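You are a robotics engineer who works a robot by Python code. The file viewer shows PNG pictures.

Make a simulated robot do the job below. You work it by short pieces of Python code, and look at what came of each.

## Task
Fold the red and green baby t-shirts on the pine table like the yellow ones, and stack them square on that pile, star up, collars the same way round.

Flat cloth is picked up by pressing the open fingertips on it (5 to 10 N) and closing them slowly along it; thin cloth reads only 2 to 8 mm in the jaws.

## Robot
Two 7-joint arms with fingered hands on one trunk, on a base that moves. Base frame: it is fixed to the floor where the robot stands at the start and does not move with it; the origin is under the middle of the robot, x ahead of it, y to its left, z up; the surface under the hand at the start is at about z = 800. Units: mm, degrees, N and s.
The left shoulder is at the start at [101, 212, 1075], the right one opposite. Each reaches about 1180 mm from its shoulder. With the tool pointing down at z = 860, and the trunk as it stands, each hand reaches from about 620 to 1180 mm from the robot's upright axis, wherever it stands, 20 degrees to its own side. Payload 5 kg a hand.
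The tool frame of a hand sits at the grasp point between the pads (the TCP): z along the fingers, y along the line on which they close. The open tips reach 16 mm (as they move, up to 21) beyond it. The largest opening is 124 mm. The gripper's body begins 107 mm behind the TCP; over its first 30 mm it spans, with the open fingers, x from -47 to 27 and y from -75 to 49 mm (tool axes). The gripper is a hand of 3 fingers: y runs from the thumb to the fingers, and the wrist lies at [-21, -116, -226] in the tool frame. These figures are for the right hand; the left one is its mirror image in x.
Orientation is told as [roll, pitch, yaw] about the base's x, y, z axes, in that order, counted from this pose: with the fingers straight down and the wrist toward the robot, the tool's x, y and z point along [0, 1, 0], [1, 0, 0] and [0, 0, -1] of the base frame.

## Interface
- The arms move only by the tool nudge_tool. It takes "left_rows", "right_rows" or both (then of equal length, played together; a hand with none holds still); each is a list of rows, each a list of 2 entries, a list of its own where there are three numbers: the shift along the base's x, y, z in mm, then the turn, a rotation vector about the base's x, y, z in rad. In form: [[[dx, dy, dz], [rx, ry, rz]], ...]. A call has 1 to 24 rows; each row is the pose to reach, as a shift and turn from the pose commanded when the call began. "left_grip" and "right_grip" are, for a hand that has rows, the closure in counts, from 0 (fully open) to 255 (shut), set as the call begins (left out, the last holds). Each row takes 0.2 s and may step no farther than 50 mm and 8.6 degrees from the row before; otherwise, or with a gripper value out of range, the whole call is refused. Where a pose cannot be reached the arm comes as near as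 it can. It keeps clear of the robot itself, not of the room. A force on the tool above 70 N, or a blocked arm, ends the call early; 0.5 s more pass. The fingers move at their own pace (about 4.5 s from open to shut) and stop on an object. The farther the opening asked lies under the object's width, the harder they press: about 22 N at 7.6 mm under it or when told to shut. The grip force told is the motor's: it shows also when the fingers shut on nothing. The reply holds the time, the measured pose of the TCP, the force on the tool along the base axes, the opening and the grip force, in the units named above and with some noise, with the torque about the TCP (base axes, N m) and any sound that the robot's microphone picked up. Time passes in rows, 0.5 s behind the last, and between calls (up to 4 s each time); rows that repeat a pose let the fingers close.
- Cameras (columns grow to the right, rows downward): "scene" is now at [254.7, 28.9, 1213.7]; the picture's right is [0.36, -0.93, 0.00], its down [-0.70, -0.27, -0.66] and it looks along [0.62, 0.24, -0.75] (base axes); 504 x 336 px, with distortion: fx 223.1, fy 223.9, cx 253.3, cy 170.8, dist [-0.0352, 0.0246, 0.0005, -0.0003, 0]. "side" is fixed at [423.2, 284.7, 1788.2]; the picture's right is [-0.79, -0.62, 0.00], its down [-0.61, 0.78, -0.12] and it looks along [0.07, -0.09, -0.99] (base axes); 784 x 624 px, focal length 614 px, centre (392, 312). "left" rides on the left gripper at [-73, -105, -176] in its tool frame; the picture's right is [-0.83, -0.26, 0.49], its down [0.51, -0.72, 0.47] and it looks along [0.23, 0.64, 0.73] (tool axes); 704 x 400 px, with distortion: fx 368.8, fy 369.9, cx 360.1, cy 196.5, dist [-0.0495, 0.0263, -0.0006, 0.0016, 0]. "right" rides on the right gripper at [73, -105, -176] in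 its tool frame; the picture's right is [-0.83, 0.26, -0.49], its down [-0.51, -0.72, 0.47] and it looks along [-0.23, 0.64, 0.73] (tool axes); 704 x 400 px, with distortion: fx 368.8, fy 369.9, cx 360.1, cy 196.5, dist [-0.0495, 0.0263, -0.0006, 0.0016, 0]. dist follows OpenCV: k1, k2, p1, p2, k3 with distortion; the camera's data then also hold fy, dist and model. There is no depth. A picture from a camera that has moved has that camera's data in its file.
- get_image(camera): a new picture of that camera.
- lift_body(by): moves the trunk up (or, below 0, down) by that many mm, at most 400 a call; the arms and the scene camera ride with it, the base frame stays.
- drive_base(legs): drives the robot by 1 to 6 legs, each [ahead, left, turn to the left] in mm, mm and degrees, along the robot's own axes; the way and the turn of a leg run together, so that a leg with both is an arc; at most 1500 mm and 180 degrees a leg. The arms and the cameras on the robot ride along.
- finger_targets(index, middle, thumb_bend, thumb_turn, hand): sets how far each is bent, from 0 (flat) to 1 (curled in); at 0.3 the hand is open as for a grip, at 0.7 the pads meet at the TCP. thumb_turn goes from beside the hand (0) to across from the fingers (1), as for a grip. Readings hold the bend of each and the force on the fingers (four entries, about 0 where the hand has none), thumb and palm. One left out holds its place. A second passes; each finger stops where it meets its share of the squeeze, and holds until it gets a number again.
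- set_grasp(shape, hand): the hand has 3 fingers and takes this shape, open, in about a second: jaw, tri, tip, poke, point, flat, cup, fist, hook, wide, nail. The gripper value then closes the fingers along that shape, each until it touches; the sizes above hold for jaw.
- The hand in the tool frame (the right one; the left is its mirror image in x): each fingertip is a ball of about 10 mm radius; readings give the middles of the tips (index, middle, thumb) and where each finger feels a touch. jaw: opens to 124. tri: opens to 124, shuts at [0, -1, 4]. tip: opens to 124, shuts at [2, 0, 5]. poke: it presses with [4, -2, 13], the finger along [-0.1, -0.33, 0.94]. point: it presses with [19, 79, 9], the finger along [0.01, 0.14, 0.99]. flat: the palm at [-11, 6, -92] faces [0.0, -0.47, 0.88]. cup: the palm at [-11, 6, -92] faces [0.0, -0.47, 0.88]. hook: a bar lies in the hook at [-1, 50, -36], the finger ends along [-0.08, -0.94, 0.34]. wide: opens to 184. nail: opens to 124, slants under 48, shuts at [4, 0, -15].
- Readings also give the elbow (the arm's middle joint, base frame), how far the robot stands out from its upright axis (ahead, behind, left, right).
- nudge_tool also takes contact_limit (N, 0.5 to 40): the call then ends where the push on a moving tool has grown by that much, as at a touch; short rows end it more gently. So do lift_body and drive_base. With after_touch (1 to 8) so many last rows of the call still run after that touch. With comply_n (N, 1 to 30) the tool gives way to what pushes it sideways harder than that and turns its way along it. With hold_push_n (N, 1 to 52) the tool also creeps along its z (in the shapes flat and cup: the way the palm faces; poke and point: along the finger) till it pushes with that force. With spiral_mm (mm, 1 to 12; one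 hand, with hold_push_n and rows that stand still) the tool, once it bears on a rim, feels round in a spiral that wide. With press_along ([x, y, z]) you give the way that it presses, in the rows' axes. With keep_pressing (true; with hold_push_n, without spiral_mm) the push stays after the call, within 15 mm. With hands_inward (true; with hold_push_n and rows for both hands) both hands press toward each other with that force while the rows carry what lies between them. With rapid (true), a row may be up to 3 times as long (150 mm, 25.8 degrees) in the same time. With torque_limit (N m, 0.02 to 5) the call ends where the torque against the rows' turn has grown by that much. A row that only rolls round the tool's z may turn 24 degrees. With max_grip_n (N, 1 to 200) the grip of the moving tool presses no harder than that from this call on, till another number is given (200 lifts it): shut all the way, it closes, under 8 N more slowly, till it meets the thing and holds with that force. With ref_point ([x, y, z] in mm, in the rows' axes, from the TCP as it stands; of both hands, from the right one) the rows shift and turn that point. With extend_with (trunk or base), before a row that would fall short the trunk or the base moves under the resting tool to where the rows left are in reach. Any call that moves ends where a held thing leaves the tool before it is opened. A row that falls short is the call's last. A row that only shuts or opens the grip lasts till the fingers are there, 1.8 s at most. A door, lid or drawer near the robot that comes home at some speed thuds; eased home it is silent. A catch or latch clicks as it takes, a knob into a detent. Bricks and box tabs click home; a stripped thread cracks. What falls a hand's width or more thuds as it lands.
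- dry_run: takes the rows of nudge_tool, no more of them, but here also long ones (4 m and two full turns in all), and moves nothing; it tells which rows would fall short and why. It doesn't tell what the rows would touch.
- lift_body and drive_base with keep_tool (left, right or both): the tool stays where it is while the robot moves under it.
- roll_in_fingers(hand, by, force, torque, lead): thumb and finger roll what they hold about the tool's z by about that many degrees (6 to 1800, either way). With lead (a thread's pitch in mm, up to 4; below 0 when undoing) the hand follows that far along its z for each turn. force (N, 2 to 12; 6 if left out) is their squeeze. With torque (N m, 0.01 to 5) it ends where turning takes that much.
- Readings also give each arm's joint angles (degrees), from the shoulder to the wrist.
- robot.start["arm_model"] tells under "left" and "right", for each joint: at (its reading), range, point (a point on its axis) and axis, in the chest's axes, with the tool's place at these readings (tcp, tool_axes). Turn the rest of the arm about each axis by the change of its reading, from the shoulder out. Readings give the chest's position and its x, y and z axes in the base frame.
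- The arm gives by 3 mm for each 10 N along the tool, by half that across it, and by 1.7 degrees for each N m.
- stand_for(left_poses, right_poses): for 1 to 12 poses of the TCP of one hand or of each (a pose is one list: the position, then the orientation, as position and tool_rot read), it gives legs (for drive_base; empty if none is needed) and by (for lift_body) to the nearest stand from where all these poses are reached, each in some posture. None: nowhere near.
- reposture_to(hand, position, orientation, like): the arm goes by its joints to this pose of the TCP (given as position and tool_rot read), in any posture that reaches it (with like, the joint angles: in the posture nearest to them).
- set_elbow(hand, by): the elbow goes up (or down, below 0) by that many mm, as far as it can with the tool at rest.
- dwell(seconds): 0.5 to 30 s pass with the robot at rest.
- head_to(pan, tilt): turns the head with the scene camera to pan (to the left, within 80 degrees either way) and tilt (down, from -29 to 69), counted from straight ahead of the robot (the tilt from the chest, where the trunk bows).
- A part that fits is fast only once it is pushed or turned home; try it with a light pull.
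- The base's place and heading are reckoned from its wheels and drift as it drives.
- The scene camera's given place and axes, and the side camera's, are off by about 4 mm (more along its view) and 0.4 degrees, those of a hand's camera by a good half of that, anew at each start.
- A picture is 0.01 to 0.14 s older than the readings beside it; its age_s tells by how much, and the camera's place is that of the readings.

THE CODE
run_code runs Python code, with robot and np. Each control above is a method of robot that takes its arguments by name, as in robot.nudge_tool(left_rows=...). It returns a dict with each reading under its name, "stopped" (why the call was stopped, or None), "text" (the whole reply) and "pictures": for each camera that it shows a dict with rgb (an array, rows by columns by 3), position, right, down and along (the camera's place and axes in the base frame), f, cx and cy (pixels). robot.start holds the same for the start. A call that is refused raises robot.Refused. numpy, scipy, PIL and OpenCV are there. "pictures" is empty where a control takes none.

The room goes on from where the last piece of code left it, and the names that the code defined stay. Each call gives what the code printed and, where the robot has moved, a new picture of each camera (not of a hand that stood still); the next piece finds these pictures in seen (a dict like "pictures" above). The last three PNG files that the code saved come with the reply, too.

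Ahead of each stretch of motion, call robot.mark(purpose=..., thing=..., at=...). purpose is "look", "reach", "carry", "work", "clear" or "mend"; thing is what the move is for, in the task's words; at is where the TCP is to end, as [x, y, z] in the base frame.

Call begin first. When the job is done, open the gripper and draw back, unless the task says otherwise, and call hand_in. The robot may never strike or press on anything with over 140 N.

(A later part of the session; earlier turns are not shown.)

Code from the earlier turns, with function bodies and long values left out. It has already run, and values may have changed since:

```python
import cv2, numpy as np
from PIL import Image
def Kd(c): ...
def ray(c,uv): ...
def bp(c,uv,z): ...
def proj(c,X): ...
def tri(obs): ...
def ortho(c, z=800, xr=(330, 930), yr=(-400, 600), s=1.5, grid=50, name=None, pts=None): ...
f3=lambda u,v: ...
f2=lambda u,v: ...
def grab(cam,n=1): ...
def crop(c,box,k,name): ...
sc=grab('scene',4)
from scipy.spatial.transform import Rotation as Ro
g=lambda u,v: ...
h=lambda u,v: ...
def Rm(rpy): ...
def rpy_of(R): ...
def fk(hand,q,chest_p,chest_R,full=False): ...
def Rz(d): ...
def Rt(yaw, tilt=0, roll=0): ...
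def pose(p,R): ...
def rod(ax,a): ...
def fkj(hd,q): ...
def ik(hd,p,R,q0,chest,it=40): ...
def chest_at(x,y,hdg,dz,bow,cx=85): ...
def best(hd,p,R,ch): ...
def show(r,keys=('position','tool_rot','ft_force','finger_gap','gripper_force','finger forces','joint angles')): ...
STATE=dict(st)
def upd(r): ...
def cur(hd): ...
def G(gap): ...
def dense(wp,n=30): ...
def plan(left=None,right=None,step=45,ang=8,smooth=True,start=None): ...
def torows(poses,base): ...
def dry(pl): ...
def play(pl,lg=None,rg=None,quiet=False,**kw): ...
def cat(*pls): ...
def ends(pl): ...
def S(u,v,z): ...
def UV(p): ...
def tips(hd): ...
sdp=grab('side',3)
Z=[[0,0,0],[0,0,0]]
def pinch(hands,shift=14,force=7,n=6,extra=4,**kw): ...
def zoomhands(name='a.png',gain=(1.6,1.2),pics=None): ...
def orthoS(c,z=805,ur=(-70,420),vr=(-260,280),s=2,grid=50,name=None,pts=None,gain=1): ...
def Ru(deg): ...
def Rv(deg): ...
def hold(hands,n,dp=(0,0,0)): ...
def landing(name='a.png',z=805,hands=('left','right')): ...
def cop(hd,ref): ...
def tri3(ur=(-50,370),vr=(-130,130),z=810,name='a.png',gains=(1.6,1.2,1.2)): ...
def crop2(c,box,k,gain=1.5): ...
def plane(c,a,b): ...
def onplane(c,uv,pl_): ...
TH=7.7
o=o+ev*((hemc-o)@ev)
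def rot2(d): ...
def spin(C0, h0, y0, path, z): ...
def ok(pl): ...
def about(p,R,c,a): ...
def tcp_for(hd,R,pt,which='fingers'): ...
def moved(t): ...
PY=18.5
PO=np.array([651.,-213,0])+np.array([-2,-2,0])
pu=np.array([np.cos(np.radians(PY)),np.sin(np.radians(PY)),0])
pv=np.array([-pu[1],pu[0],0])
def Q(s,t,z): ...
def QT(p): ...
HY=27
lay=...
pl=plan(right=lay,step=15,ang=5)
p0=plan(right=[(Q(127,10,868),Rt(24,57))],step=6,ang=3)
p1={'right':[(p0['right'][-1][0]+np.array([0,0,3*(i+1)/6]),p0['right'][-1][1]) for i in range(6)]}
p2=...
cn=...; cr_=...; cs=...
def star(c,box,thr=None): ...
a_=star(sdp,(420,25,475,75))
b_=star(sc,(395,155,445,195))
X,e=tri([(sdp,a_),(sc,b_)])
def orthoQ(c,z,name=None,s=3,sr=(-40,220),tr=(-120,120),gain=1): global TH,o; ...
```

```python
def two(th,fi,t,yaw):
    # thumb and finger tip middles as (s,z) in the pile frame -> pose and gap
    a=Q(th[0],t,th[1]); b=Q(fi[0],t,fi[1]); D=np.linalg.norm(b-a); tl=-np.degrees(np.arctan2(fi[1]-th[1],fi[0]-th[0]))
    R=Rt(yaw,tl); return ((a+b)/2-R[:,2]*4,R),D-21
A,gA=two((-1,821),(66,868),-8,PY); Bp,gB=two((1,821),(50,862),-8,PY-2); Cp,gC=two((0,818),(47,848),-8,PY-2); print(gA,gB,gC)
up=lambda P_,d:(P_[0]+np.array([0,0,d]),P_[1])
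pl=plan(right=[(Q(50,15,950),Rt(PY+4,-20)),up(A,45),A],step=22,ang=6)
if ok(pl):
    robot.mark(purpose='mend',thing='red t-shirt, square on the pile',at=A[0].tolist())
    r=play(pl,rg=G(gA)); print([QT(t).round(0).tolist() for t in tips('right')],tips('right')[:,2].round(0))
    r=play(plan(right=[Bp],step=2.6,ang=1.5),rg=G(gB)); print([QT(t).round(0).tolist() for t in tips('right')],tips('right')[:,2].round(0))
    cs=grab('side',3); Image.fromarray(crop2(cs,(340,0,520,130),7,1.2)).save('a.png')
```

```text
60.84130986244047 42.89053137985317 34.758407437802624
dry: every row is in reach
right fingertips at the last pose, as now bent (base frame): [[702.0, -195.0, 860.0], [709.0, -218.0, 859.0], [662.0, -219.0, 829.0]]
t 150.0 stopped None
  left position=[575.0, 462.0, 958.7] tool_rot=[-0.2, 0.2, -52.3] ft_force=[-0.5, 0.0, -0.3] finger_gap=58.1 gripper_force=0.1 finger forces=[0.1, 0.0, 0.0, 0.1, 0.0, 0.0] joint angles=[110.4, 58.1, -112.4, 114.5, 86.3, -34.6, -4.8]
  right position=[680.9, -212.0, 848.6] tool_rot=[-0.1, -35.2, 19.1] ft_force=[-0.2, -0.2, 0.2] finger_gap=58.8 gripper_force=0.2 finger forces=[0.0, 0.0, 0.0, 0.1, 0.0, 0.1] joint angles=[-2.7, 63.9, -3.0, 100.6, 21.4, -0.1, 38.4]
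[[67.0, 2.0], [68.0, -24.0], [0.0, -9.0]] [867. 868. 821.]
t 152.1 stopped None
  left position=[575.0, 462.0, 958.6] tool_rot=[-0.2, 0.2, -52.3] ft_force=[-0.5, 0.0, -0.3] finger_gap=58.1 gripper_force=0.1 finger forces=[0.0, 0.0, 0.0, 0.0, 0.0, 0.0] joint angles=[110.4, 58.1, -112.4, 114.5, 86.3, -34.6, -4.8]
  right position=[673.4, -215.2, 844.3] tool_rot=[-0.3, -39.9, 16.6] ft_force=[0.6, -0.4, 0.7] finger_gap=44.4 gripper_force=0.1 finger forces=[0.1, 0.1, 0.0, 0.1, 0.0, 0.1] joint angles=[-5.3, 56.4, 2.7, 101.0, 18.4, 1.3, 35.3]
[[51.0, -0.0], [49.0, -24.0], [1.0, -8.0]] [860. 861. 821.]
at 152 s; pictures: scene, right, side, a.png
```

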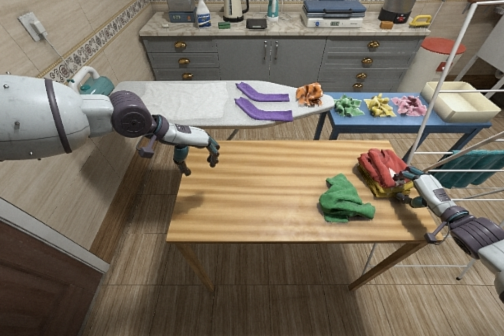

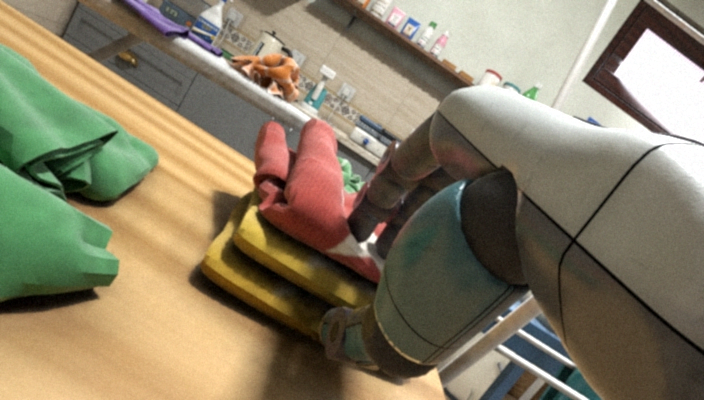

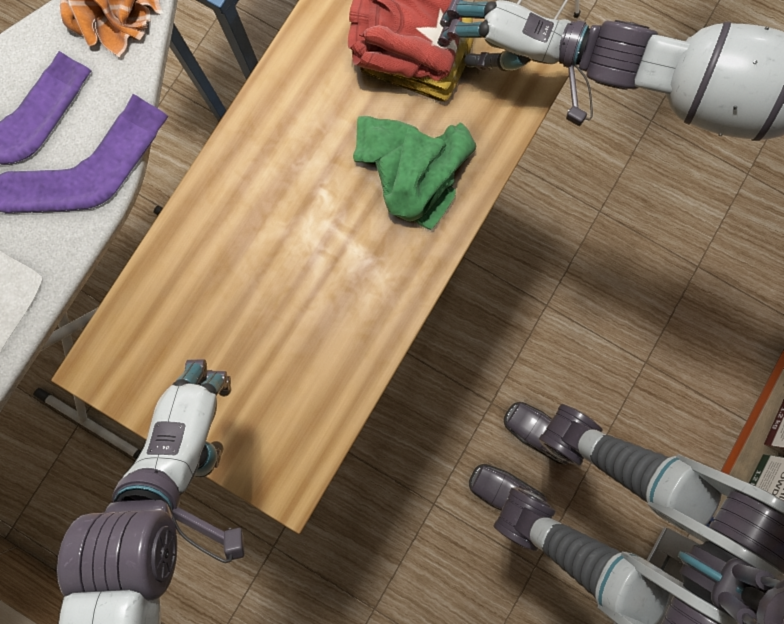

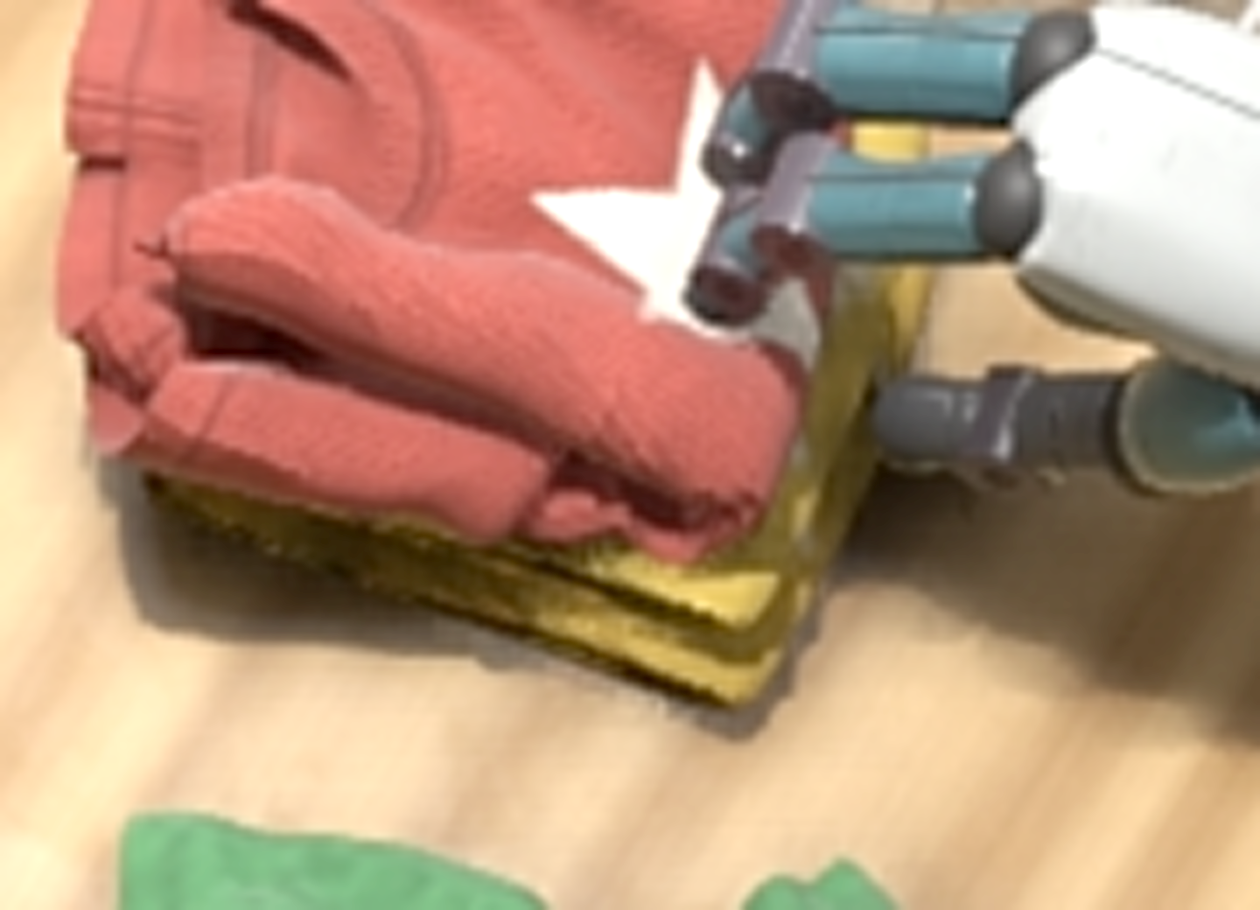

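```python
p,R=cur('right')
pl=plan(right=[(p+np.array([0,0,30])-4*pu,R),(Q(0,15,925),Rt(PY+4,-30)),(Q(-40,70,975),Rt(PY+10,-12))],step=24,ang=6)
if ok(pl):
    robot.mark(purpose='clear',thing='red t-shirt',at=Q(-40,70,975).tolist())
    r=play(pl)
    cs=grab('side',3); cn=grab('scene',4); cr_=grab('right',3)
    Image.fromarray(crop2(cs,(340,0,520,130),7,1.1)).save('a.png')
    Image.fromarray(np.hstack([orthoQ(cs,862),orthoQ(cn,862)])).save('b.png')
```

```text
dry: every row is in reach
right fingertips at the last pose, as now bent (base frame): [[612.0, -139.0, 977.0], [624.0, -160.0, 977.0], [562.0, -176.0, 965.0]]
t 154.8 stopped None
  left position=[575.2, 461.7, 958.6] tool_rot=[-0.2, 0.2, -52.3] ft_force=[-0.3, 0.1, -0.1] finger_gap=58.1 gripper_force=0.1 finger forces=[0.0, 0.0, 0.0, 0.0, 0.1, 0.0] joint angles=[110.4, 58.1, -112.4, 114.5, 86.3, -34.6, -4.8]
  right position=[589.9, -161.3, 974.9] tool_rot=[0.2, -12.1, 28.3] ft_force=[0.0, -0.4, -0.1] finger_gap=42.5 gripper_force=0.1 finger forces=[0.0, 0.0, 0.1, 0.1, 0.0, 0.1] joint angles=[-54.0, 81.4, 52.0, 121.4, 69.3, -26.2, 10.3]
at 155 s; pictures: scene, right, side, a.png, b.png
```

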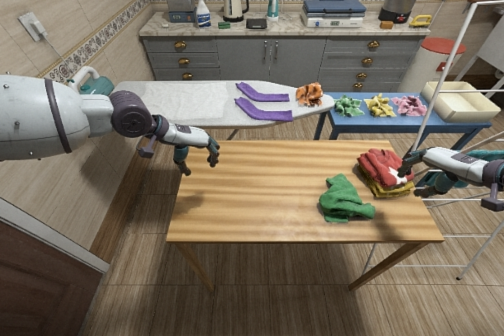

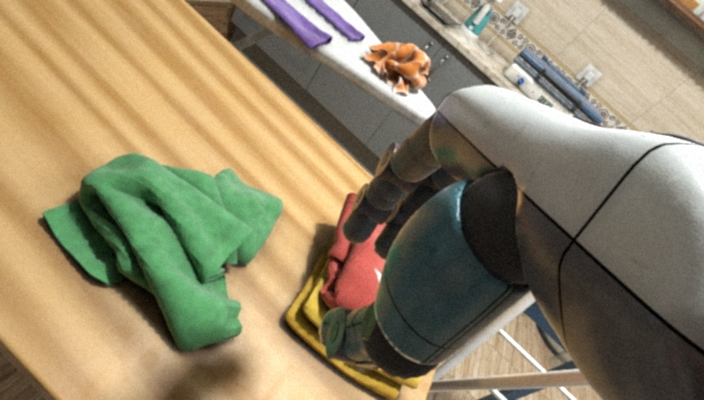

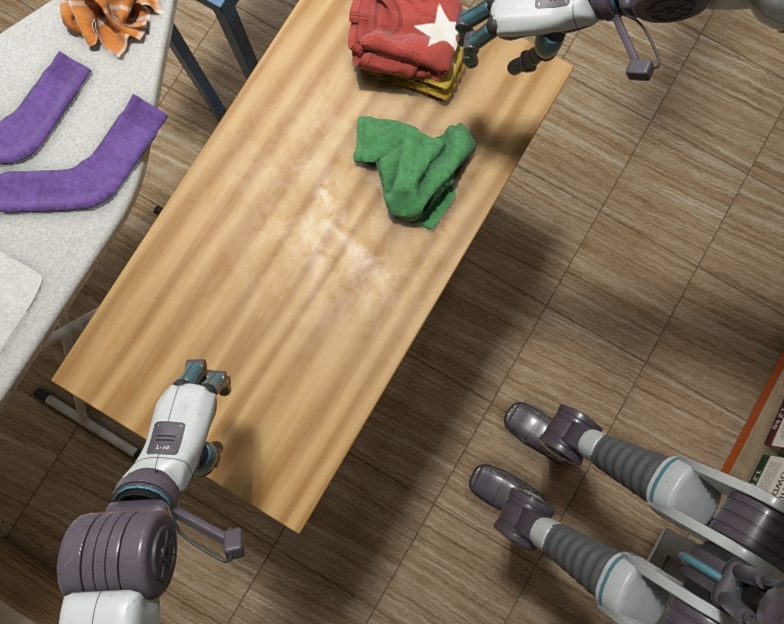

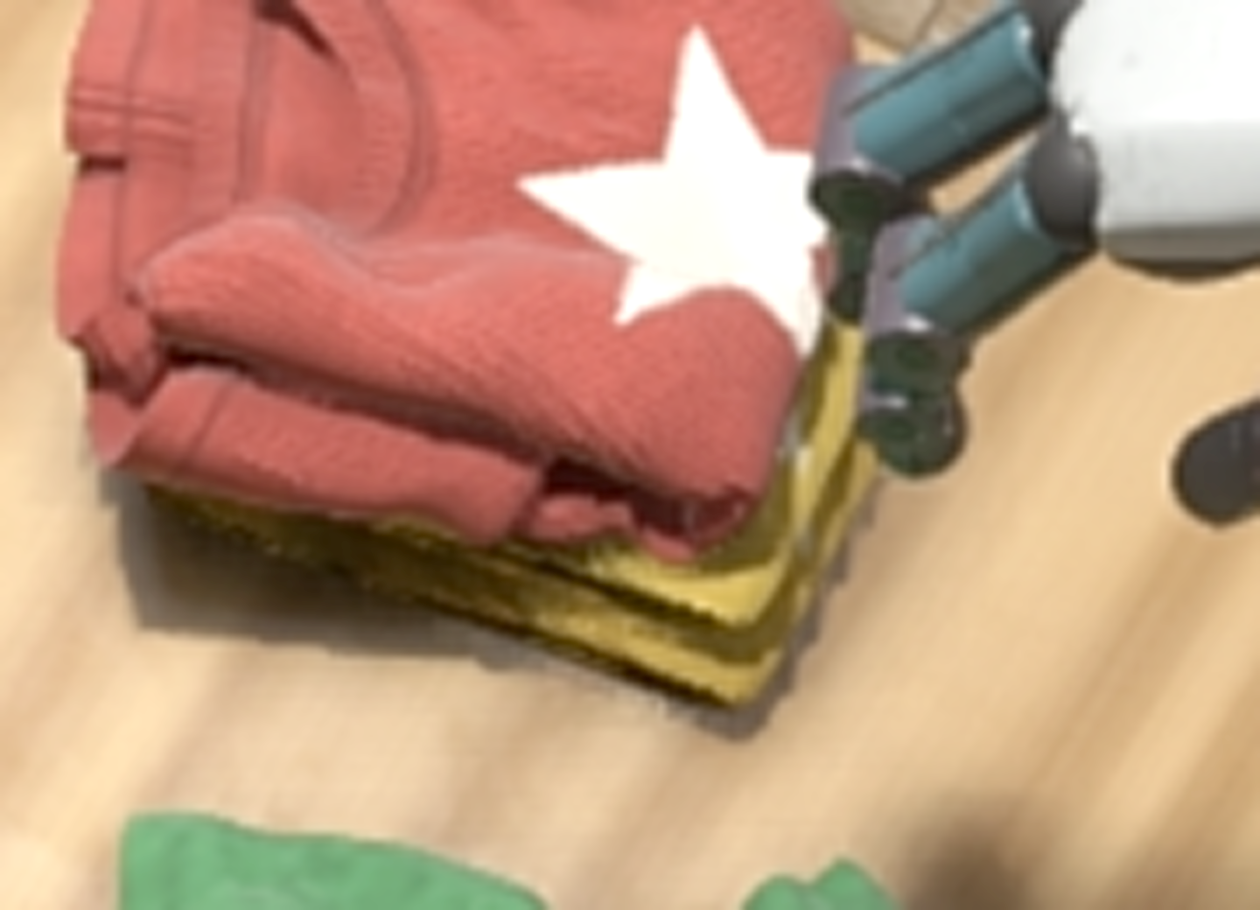

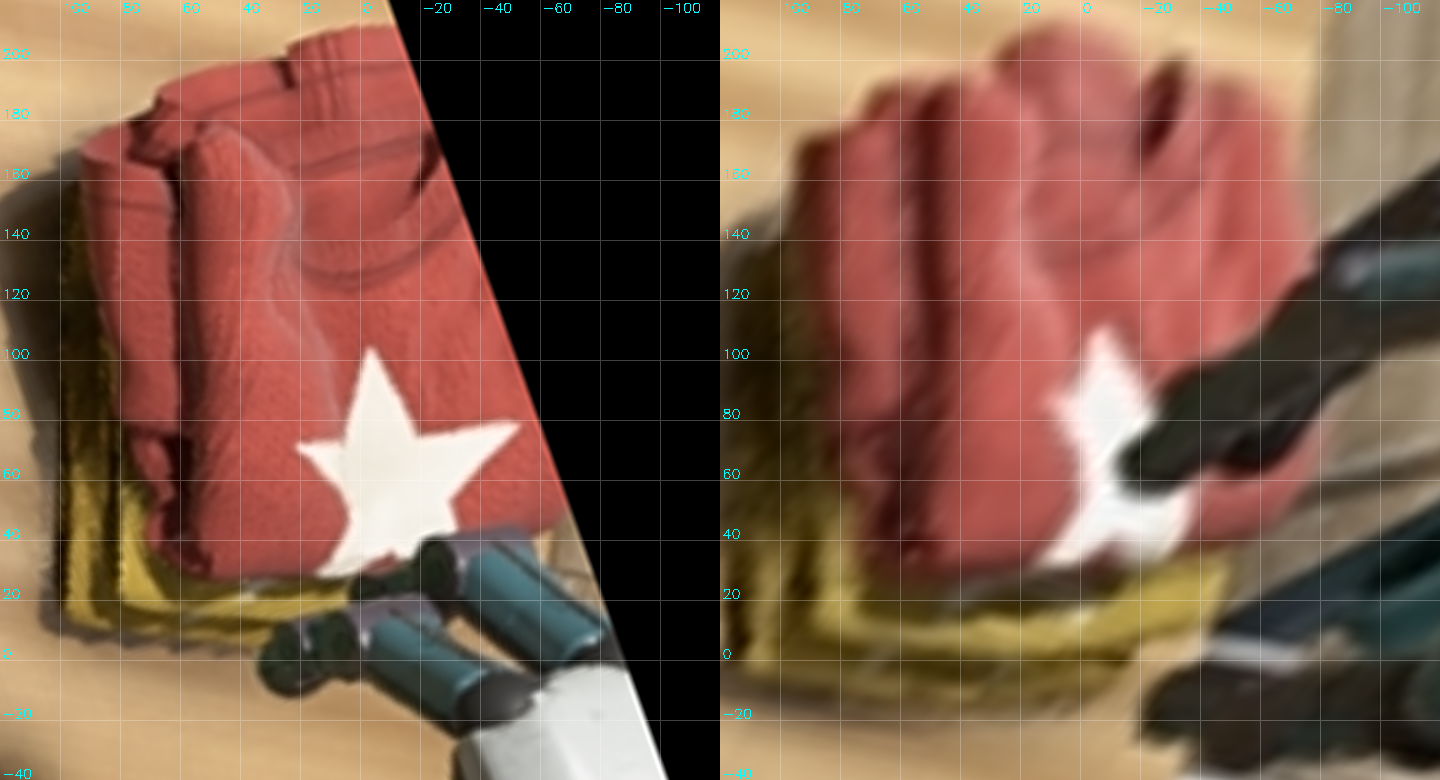

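```python
robot.mark(purpose='work',thing='red t-shirt, pat flat',at=Q(85,30,790).tolist())
r=upd(robot.set_grasp(shape='flat',hand='right')); show(r); print(STATE['right_fingertips'],STATE['right_elbow'])
Rf=Rt(PY,-28); ft=np.array(STATE['right_fingertips']); palm=np.array([-11,6,-92.])
for nm,l in zip(('index','middle','thumb','cam','wrist'),list(ft)+[np.array([73,-105,-176.]),np.array([-21,-116,-226.])]):
    d=Rf@(l-palm); print(nm,round(d@pu),round(d@pv),round(d[2]))
```

```text
t 155.7 stopped None
  left position=[575.0, 462.1, 958.7] tool_rot=[-0.2, 0.1, -52.3] ft_force=[-0.4, 0.0, -0.1] finger_gap=58.1 gripper_force=0.0 finger forces=[0.0, 0.0, 0.1, 0.0, 0.0, 0.1] joint angles=[110.4, 58.1, -112.4, 114.5, 86.3, -34.6, -4.8]
  right position=[589.8, -161.0, 975.1] tool_rot=[0.2, -12.1, 28.3] ft_force=[0.0, -0.4, 0.3] finger_gap=119.0 gripper_force=0.0 finger forces=[0.1, 0.0, 0.0, 0.0, 0.0, 0.1] joint angles=[-54.0, 81.4, 52.0, 121.4, 69.3, -26.1, 10.3]
[[16.1, 114.3, -25.7], [-15.2, 122.6, -14.7], [57.1, 66.9, -57.1]] [83.9, -458.9, 1293.9]
index 127 27 -8
middle 139 -4 -14
thumb 70 68 -2
cam -137 84 22
wrist -171 -10 61
at 156 s; pictures: scene, right, side
```

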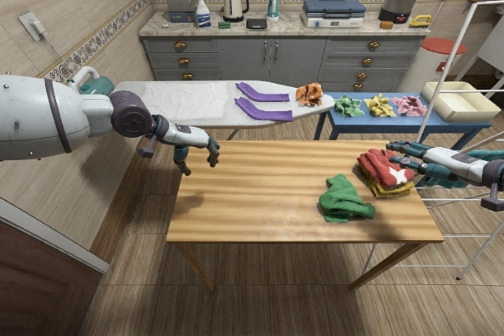

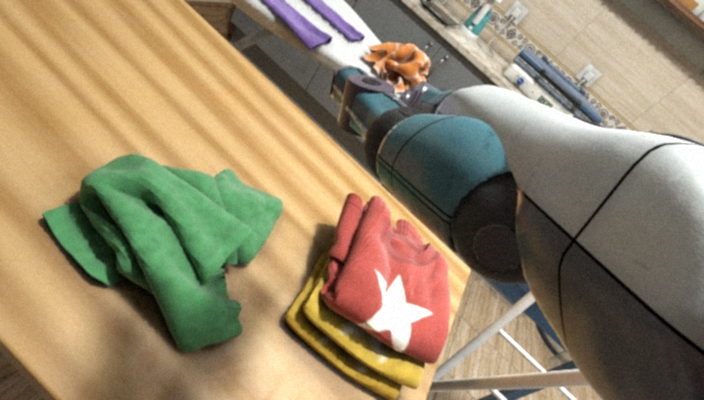

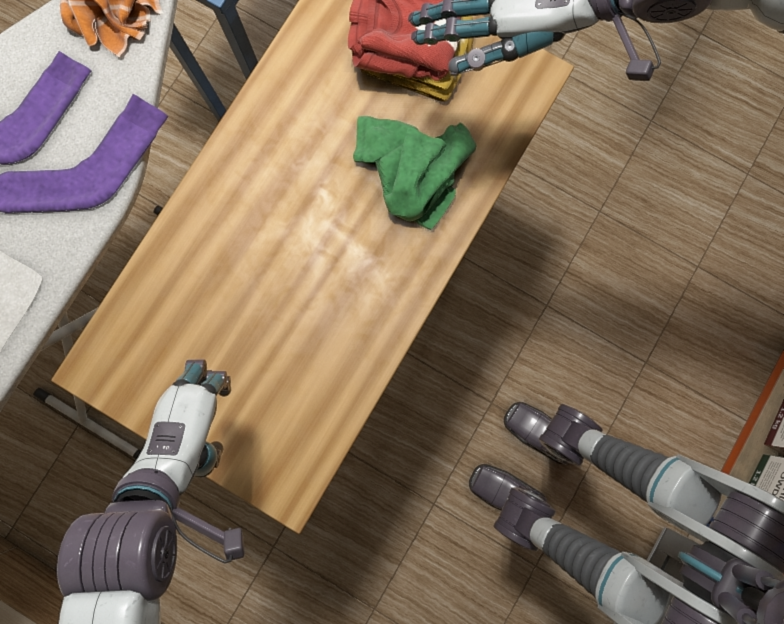

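```python
pilepic=grab('right',3); Image.fromarray(crop2(pilepic,(270,180,480,400),5,1.0)).save('b.png')
Rf=Rt(PY+3,-33)
def palm_at(s,t,z,R=Rf): return (Q(s,t,z)-R@palm,R)
pl=plan(right=[palm_at(25,15,950),palm_at(42,12,905),palm_at(42,12,872)],step=24,ang=6)
if ok(pl):
    r=play(pl); print(STATE['right_fingertips'],[QT(t).round(0).tolist() for t in tips('right')],tips('right')[:,2].round(0),STATE['right_elbow'])
    if not r['stopped']:
        r=upd(robot.nudge_tool(right_rows=[Z]*10,hold_push_n=12,press_along=[0,0,-1])); show(r); print(tips('right')[:,2].round(0),(cur('right')[0]+cur('right')[1]@palm).round(0))
```

```text
dry: every row is in reach
right fingertips at the last pose, as now bent (base frame): [[793.0, -119.0, 876.0], [815.0, -143.0, 870.0], [725.0, -102.0, 876.0]]
t 159.0 stopped None
  left position=[575.0, 461.9, 959.2] tool_rot=[-0.2, 0.1, -52.3] ft_force=[-0.4, 0.0, -0.5] finger_gap=58.1 gripper_force=0.0 finger forces=[0.0, 0.0, 0.0, 0.0, 0.0, 0.0] joint angles=[110.3, 58.1, -112.4, 114.5, 86.3, -34.5, -4.8]
  right position=[722.5, -162.9, 791.0] tool_rot=[-0.2, -32.8, 21.5] ft_force=[0.0, -0.2, 0.2] finger_gap=119.0 gripper_force=0.1 finger forces=[0.0, 0.0, 0.0, 0.0, 0.1, 0.1] joint angles=[15.6, 61.1, -22.6, 92.9, 6.1, -0.5, 51.7]
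[[15.6, 117.9, -30.4], [-15.3, 130.2, -24.4], [51.8, 68.7, -57.5]] [[168.0, 46.0], [183.0, 16.0], [110.0, 79.0]] [880. 882. 876.] [135.0, -386.9, 1085.0]
t 161.6 stopped None
  left position=[574.6, 461.9, 958.9] tool_rot=[-0.2, 0.1, -52.4] ft_force=[-0.3, 0.1, -0.2] finger_gap=58.1 gripper_force=0.0 finger forces=[0.0, 0.1, 0.1, 0.1, 0.1, 0.0] joint angles=[110.2, 58.0, -112.4, 114.4, 86.3, -34.5, -4.8]
  right position=[722.0, -163.4, 774.8] tool_rot=[0.3, -32.4, 21.3] ft_force=[-0.2, 0.6, 11.5] finger_gap=119.0 gripper_force=0.0 finger forces=[0.0, 0.0, 0.0, 0.1, 0.0, 0.0] joint angles=[16.4, 60.2, -24.0, 91.0, 6.1, 0.5, 51.4]
[864. 865. 861.] [ 685. -190.  856.]
at 162 s; pictures: scene, right, side, b.png
```

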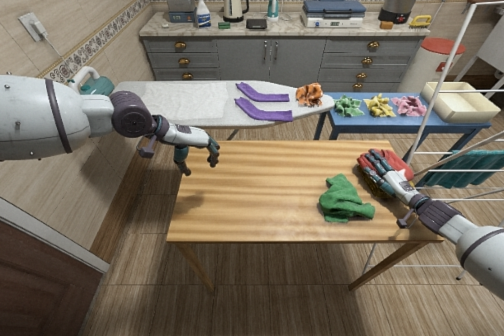

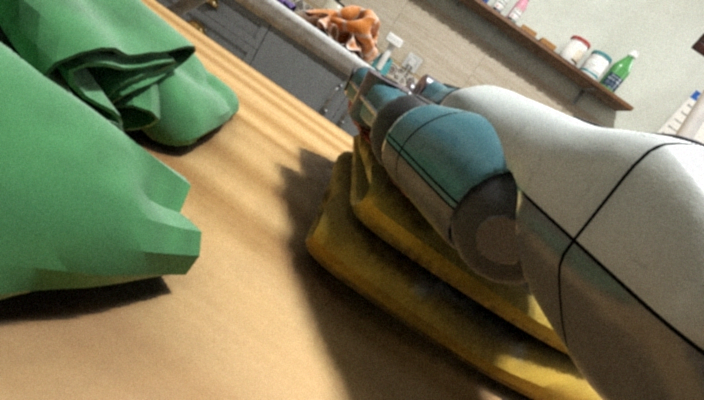

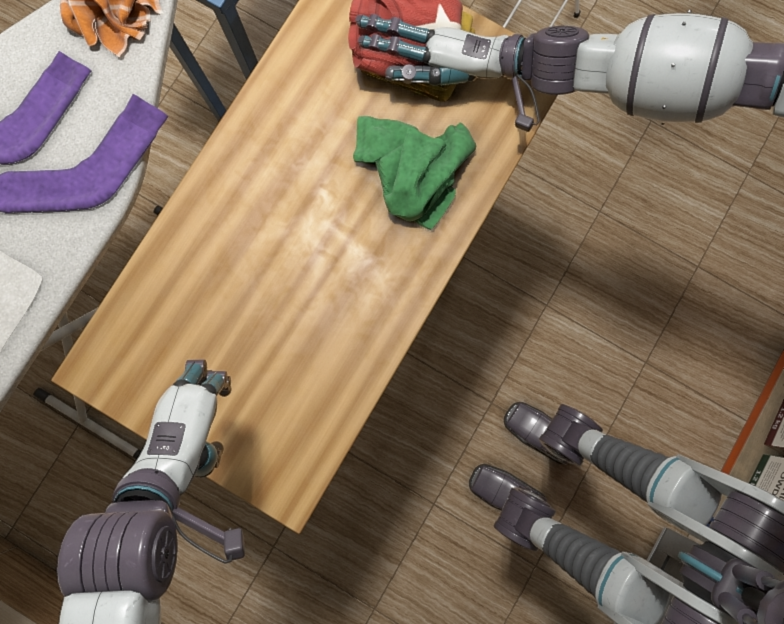

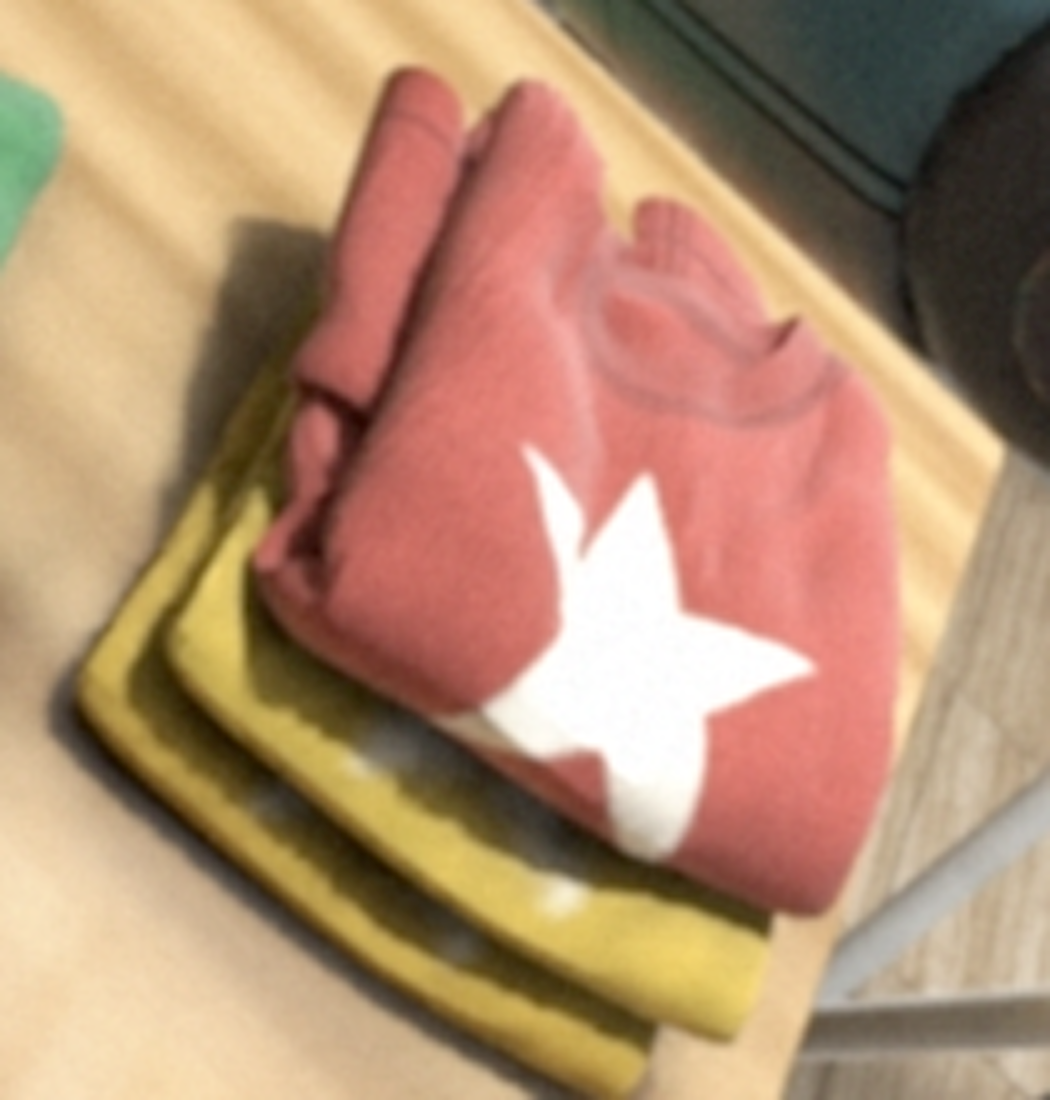

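```python
gside=grab('right',4)
p,R=cur('right'); c_=Q(20,25,835)
def rock(a):
    M=Ro.from_rotvec(pv*np.radians(a)).as_matrix(); return (c_+M@(p-c_),M@R)
r=play({'right':[rock(a) for a in (1.5,3,4.5,5.5,5.5,5.5)]},hold_push_n=12,press_along=[0,0,-1]); print(tips('right')[:,2].round(0))
p,R=cur('right')
pl=plan(right=[(p+np.array([0,0,70]),R),(Q(-30,90,960),Rt(PY+12,-15))],step=26,ang=6)
if ok(pl):
    robot.mark(purpose='clear',thing='red t-shirt',at=Q(-30,90,960).tolist())
    r=play(pl)
    pilepic=grab('right',3); Image.fromarray(crop2(pilepic,(270,180,520,400),5,1.0)).save('b.png')
    cs=grab('side',3); Image.fromarray(crop2(cs,(340,0,520,130),7,1.1)).save('a.png')
```

```text
t 163.4 stopped None
  left position=[574.0, 462.5, 959.4] tool_rot=[-0.2, 0.1, -52.3] ft_force=[-0.5, 0.1, -0.3] finger_gap=58.1 gripper_force=0.0 finger forces=[0.0, 0.0, 0.1, 0.0, 0.0, 0.0] joint angles=[110.3, 58.1, -112.4, 114.4, 86.3, -34.5, -4.8]
  right position=[715.6, -164.2, 771.1] tool_rot=[0.4, -27.7, 21.1] ft_force=[-2.7, 1.8, 10.5] finger_gap=0.0 gripper_force=0.0 finger forces=[0.0, 0.0, 0.0, 0.0, 0.0, 0.0] joint angles=[21.0, 64.4, -31.6, 92.1, 8.9, -2.9, 53.6]
[854. 853. 855.]
dry: every row is in reach
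right fingertips at the last pose, as now bent (base frame): [[678.0, -72.0, 1014.0], [704.0, -92.0, 1010.0], [614.0, -72.0, 1028.0]]
t 166.6 stopped None
  left position=[575.1, 462.0, 959.1] tool_rot=[-0.2, 0.1, -52.3] ft_force=[-0.3, 0.1, -0.2] finger_gap=58.1 gripper_force=0.1 finger forces=[0.1, 0.1, 0.1, 0.0, 0.0, 0.0] joint angles=[110.3, 58.1, -112.4, 114.5, 86.3, -34.5, -4.8]
  right position=[592.5, -140.0, 954.8] tool_rot=[-0.3, -15.0, 30.6] ft_force=[0.1, 0.1, -0.2] finger_gap=0.0 gripper_force=0.2 finger forces=[0.0, 0.0, 0.0, 0.1, 0.0, 0.0] joint angles=[23.6, 97.8, -38.0, 121.2, 37.8, -9.8, 46.3]
at 167 s; pictures: scene, right, side, b.png, a.png
```

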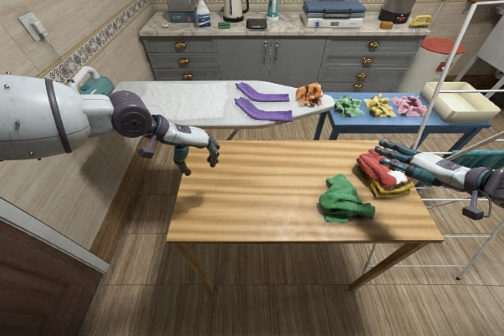

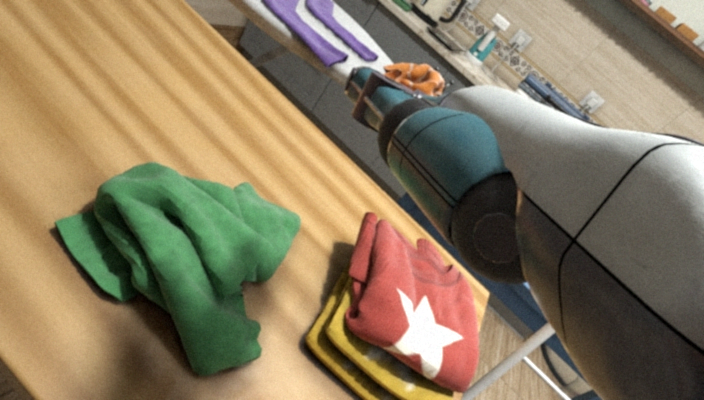

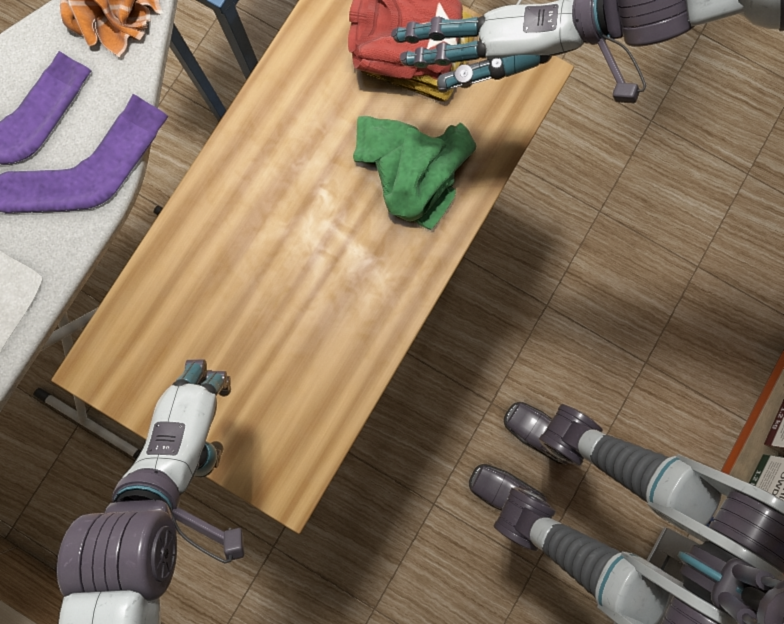

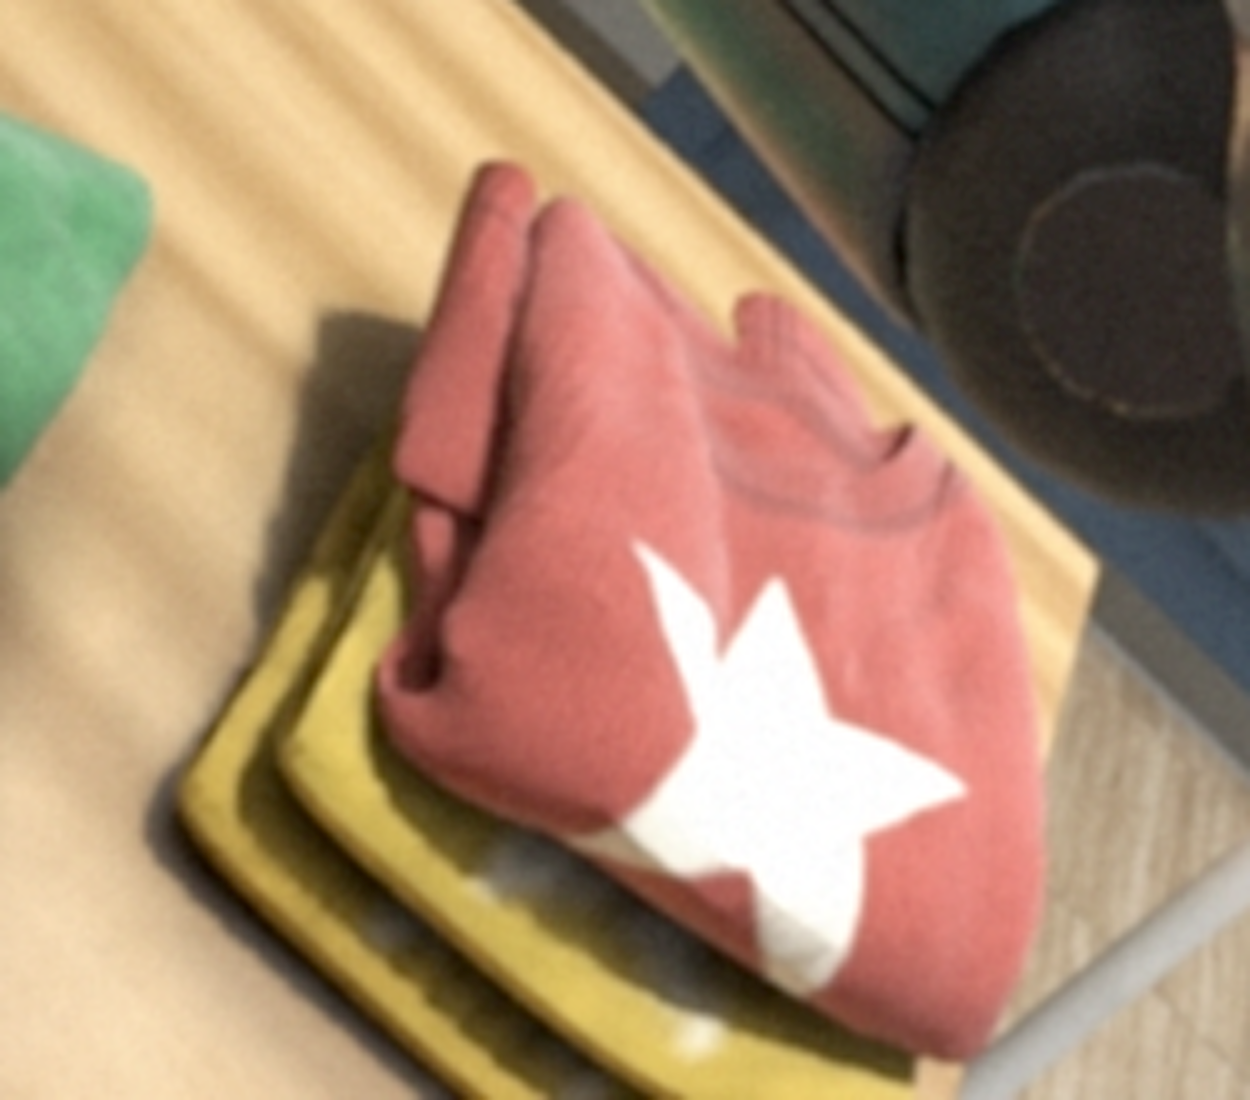

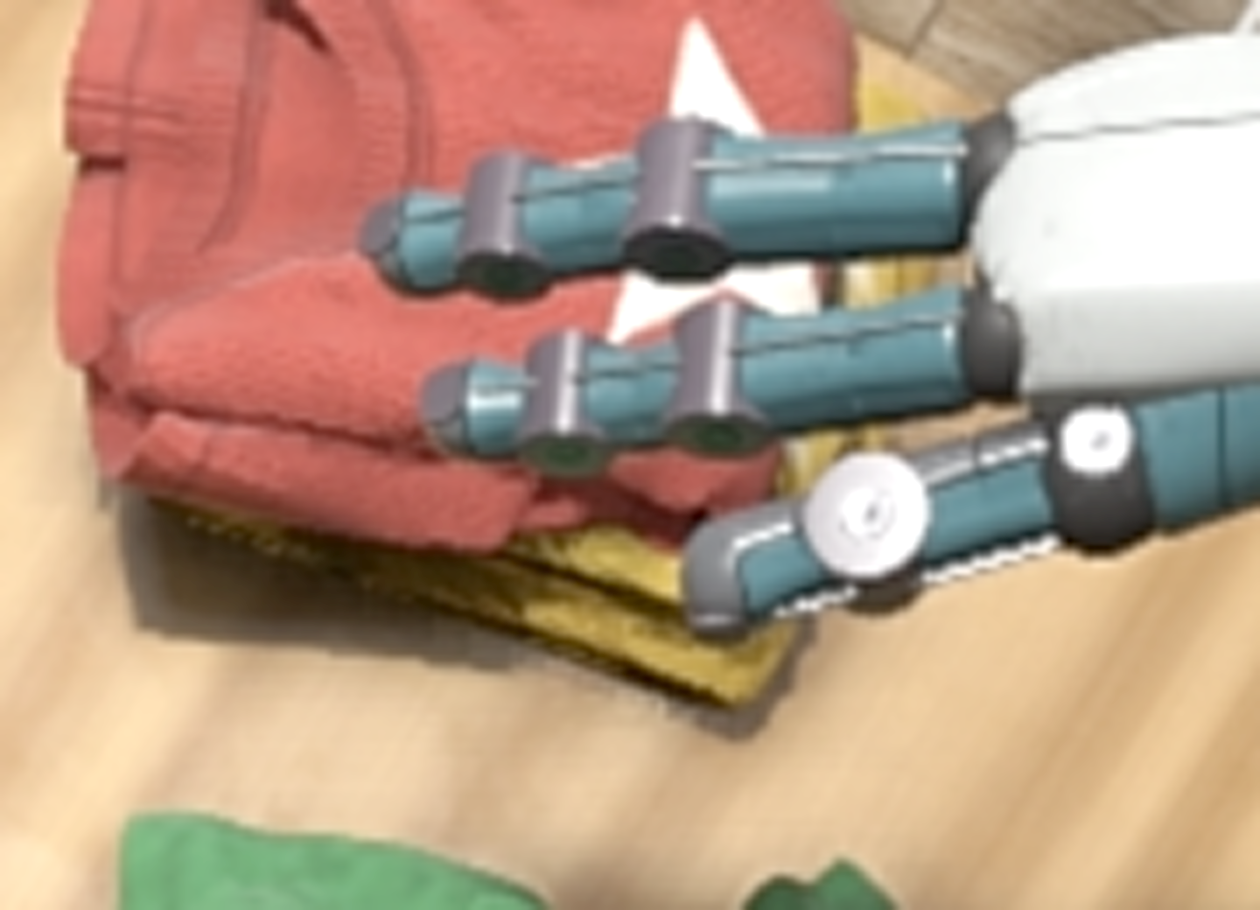

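```python
def enh(c,box,k,clip=3.0):
    im=c['rgb'][box[1]:box[3],box[0]:box[2]]; im=cv2.resize(im,None,fx=k,fy=k,interpolation=cv2.INTER_CUBIC)
    lab=cv2.cvtColor(im,cv2.COLOR_RGB2LAB); lab[...,0]=cv2.createCLAHE(clip,(4,4)).apply(lab[...,0]); return cv2.cvtColor(lab,cv2.COLOR_LAB2RGB)
gnow=grab('right',10); gtop=grab('side',10)
Image.fromarray(enh(gnow,(45,150,310,385),5)).save('a.png')
Image.fromarray(enh(gside,(0,0,260,320),4)).save('b.png')
Image.fromarray(enh(gtop,(345,105,485,235),9)).save('c.png')
```

```text
at 167 s; pictures: a.png, b.png, c.png
```

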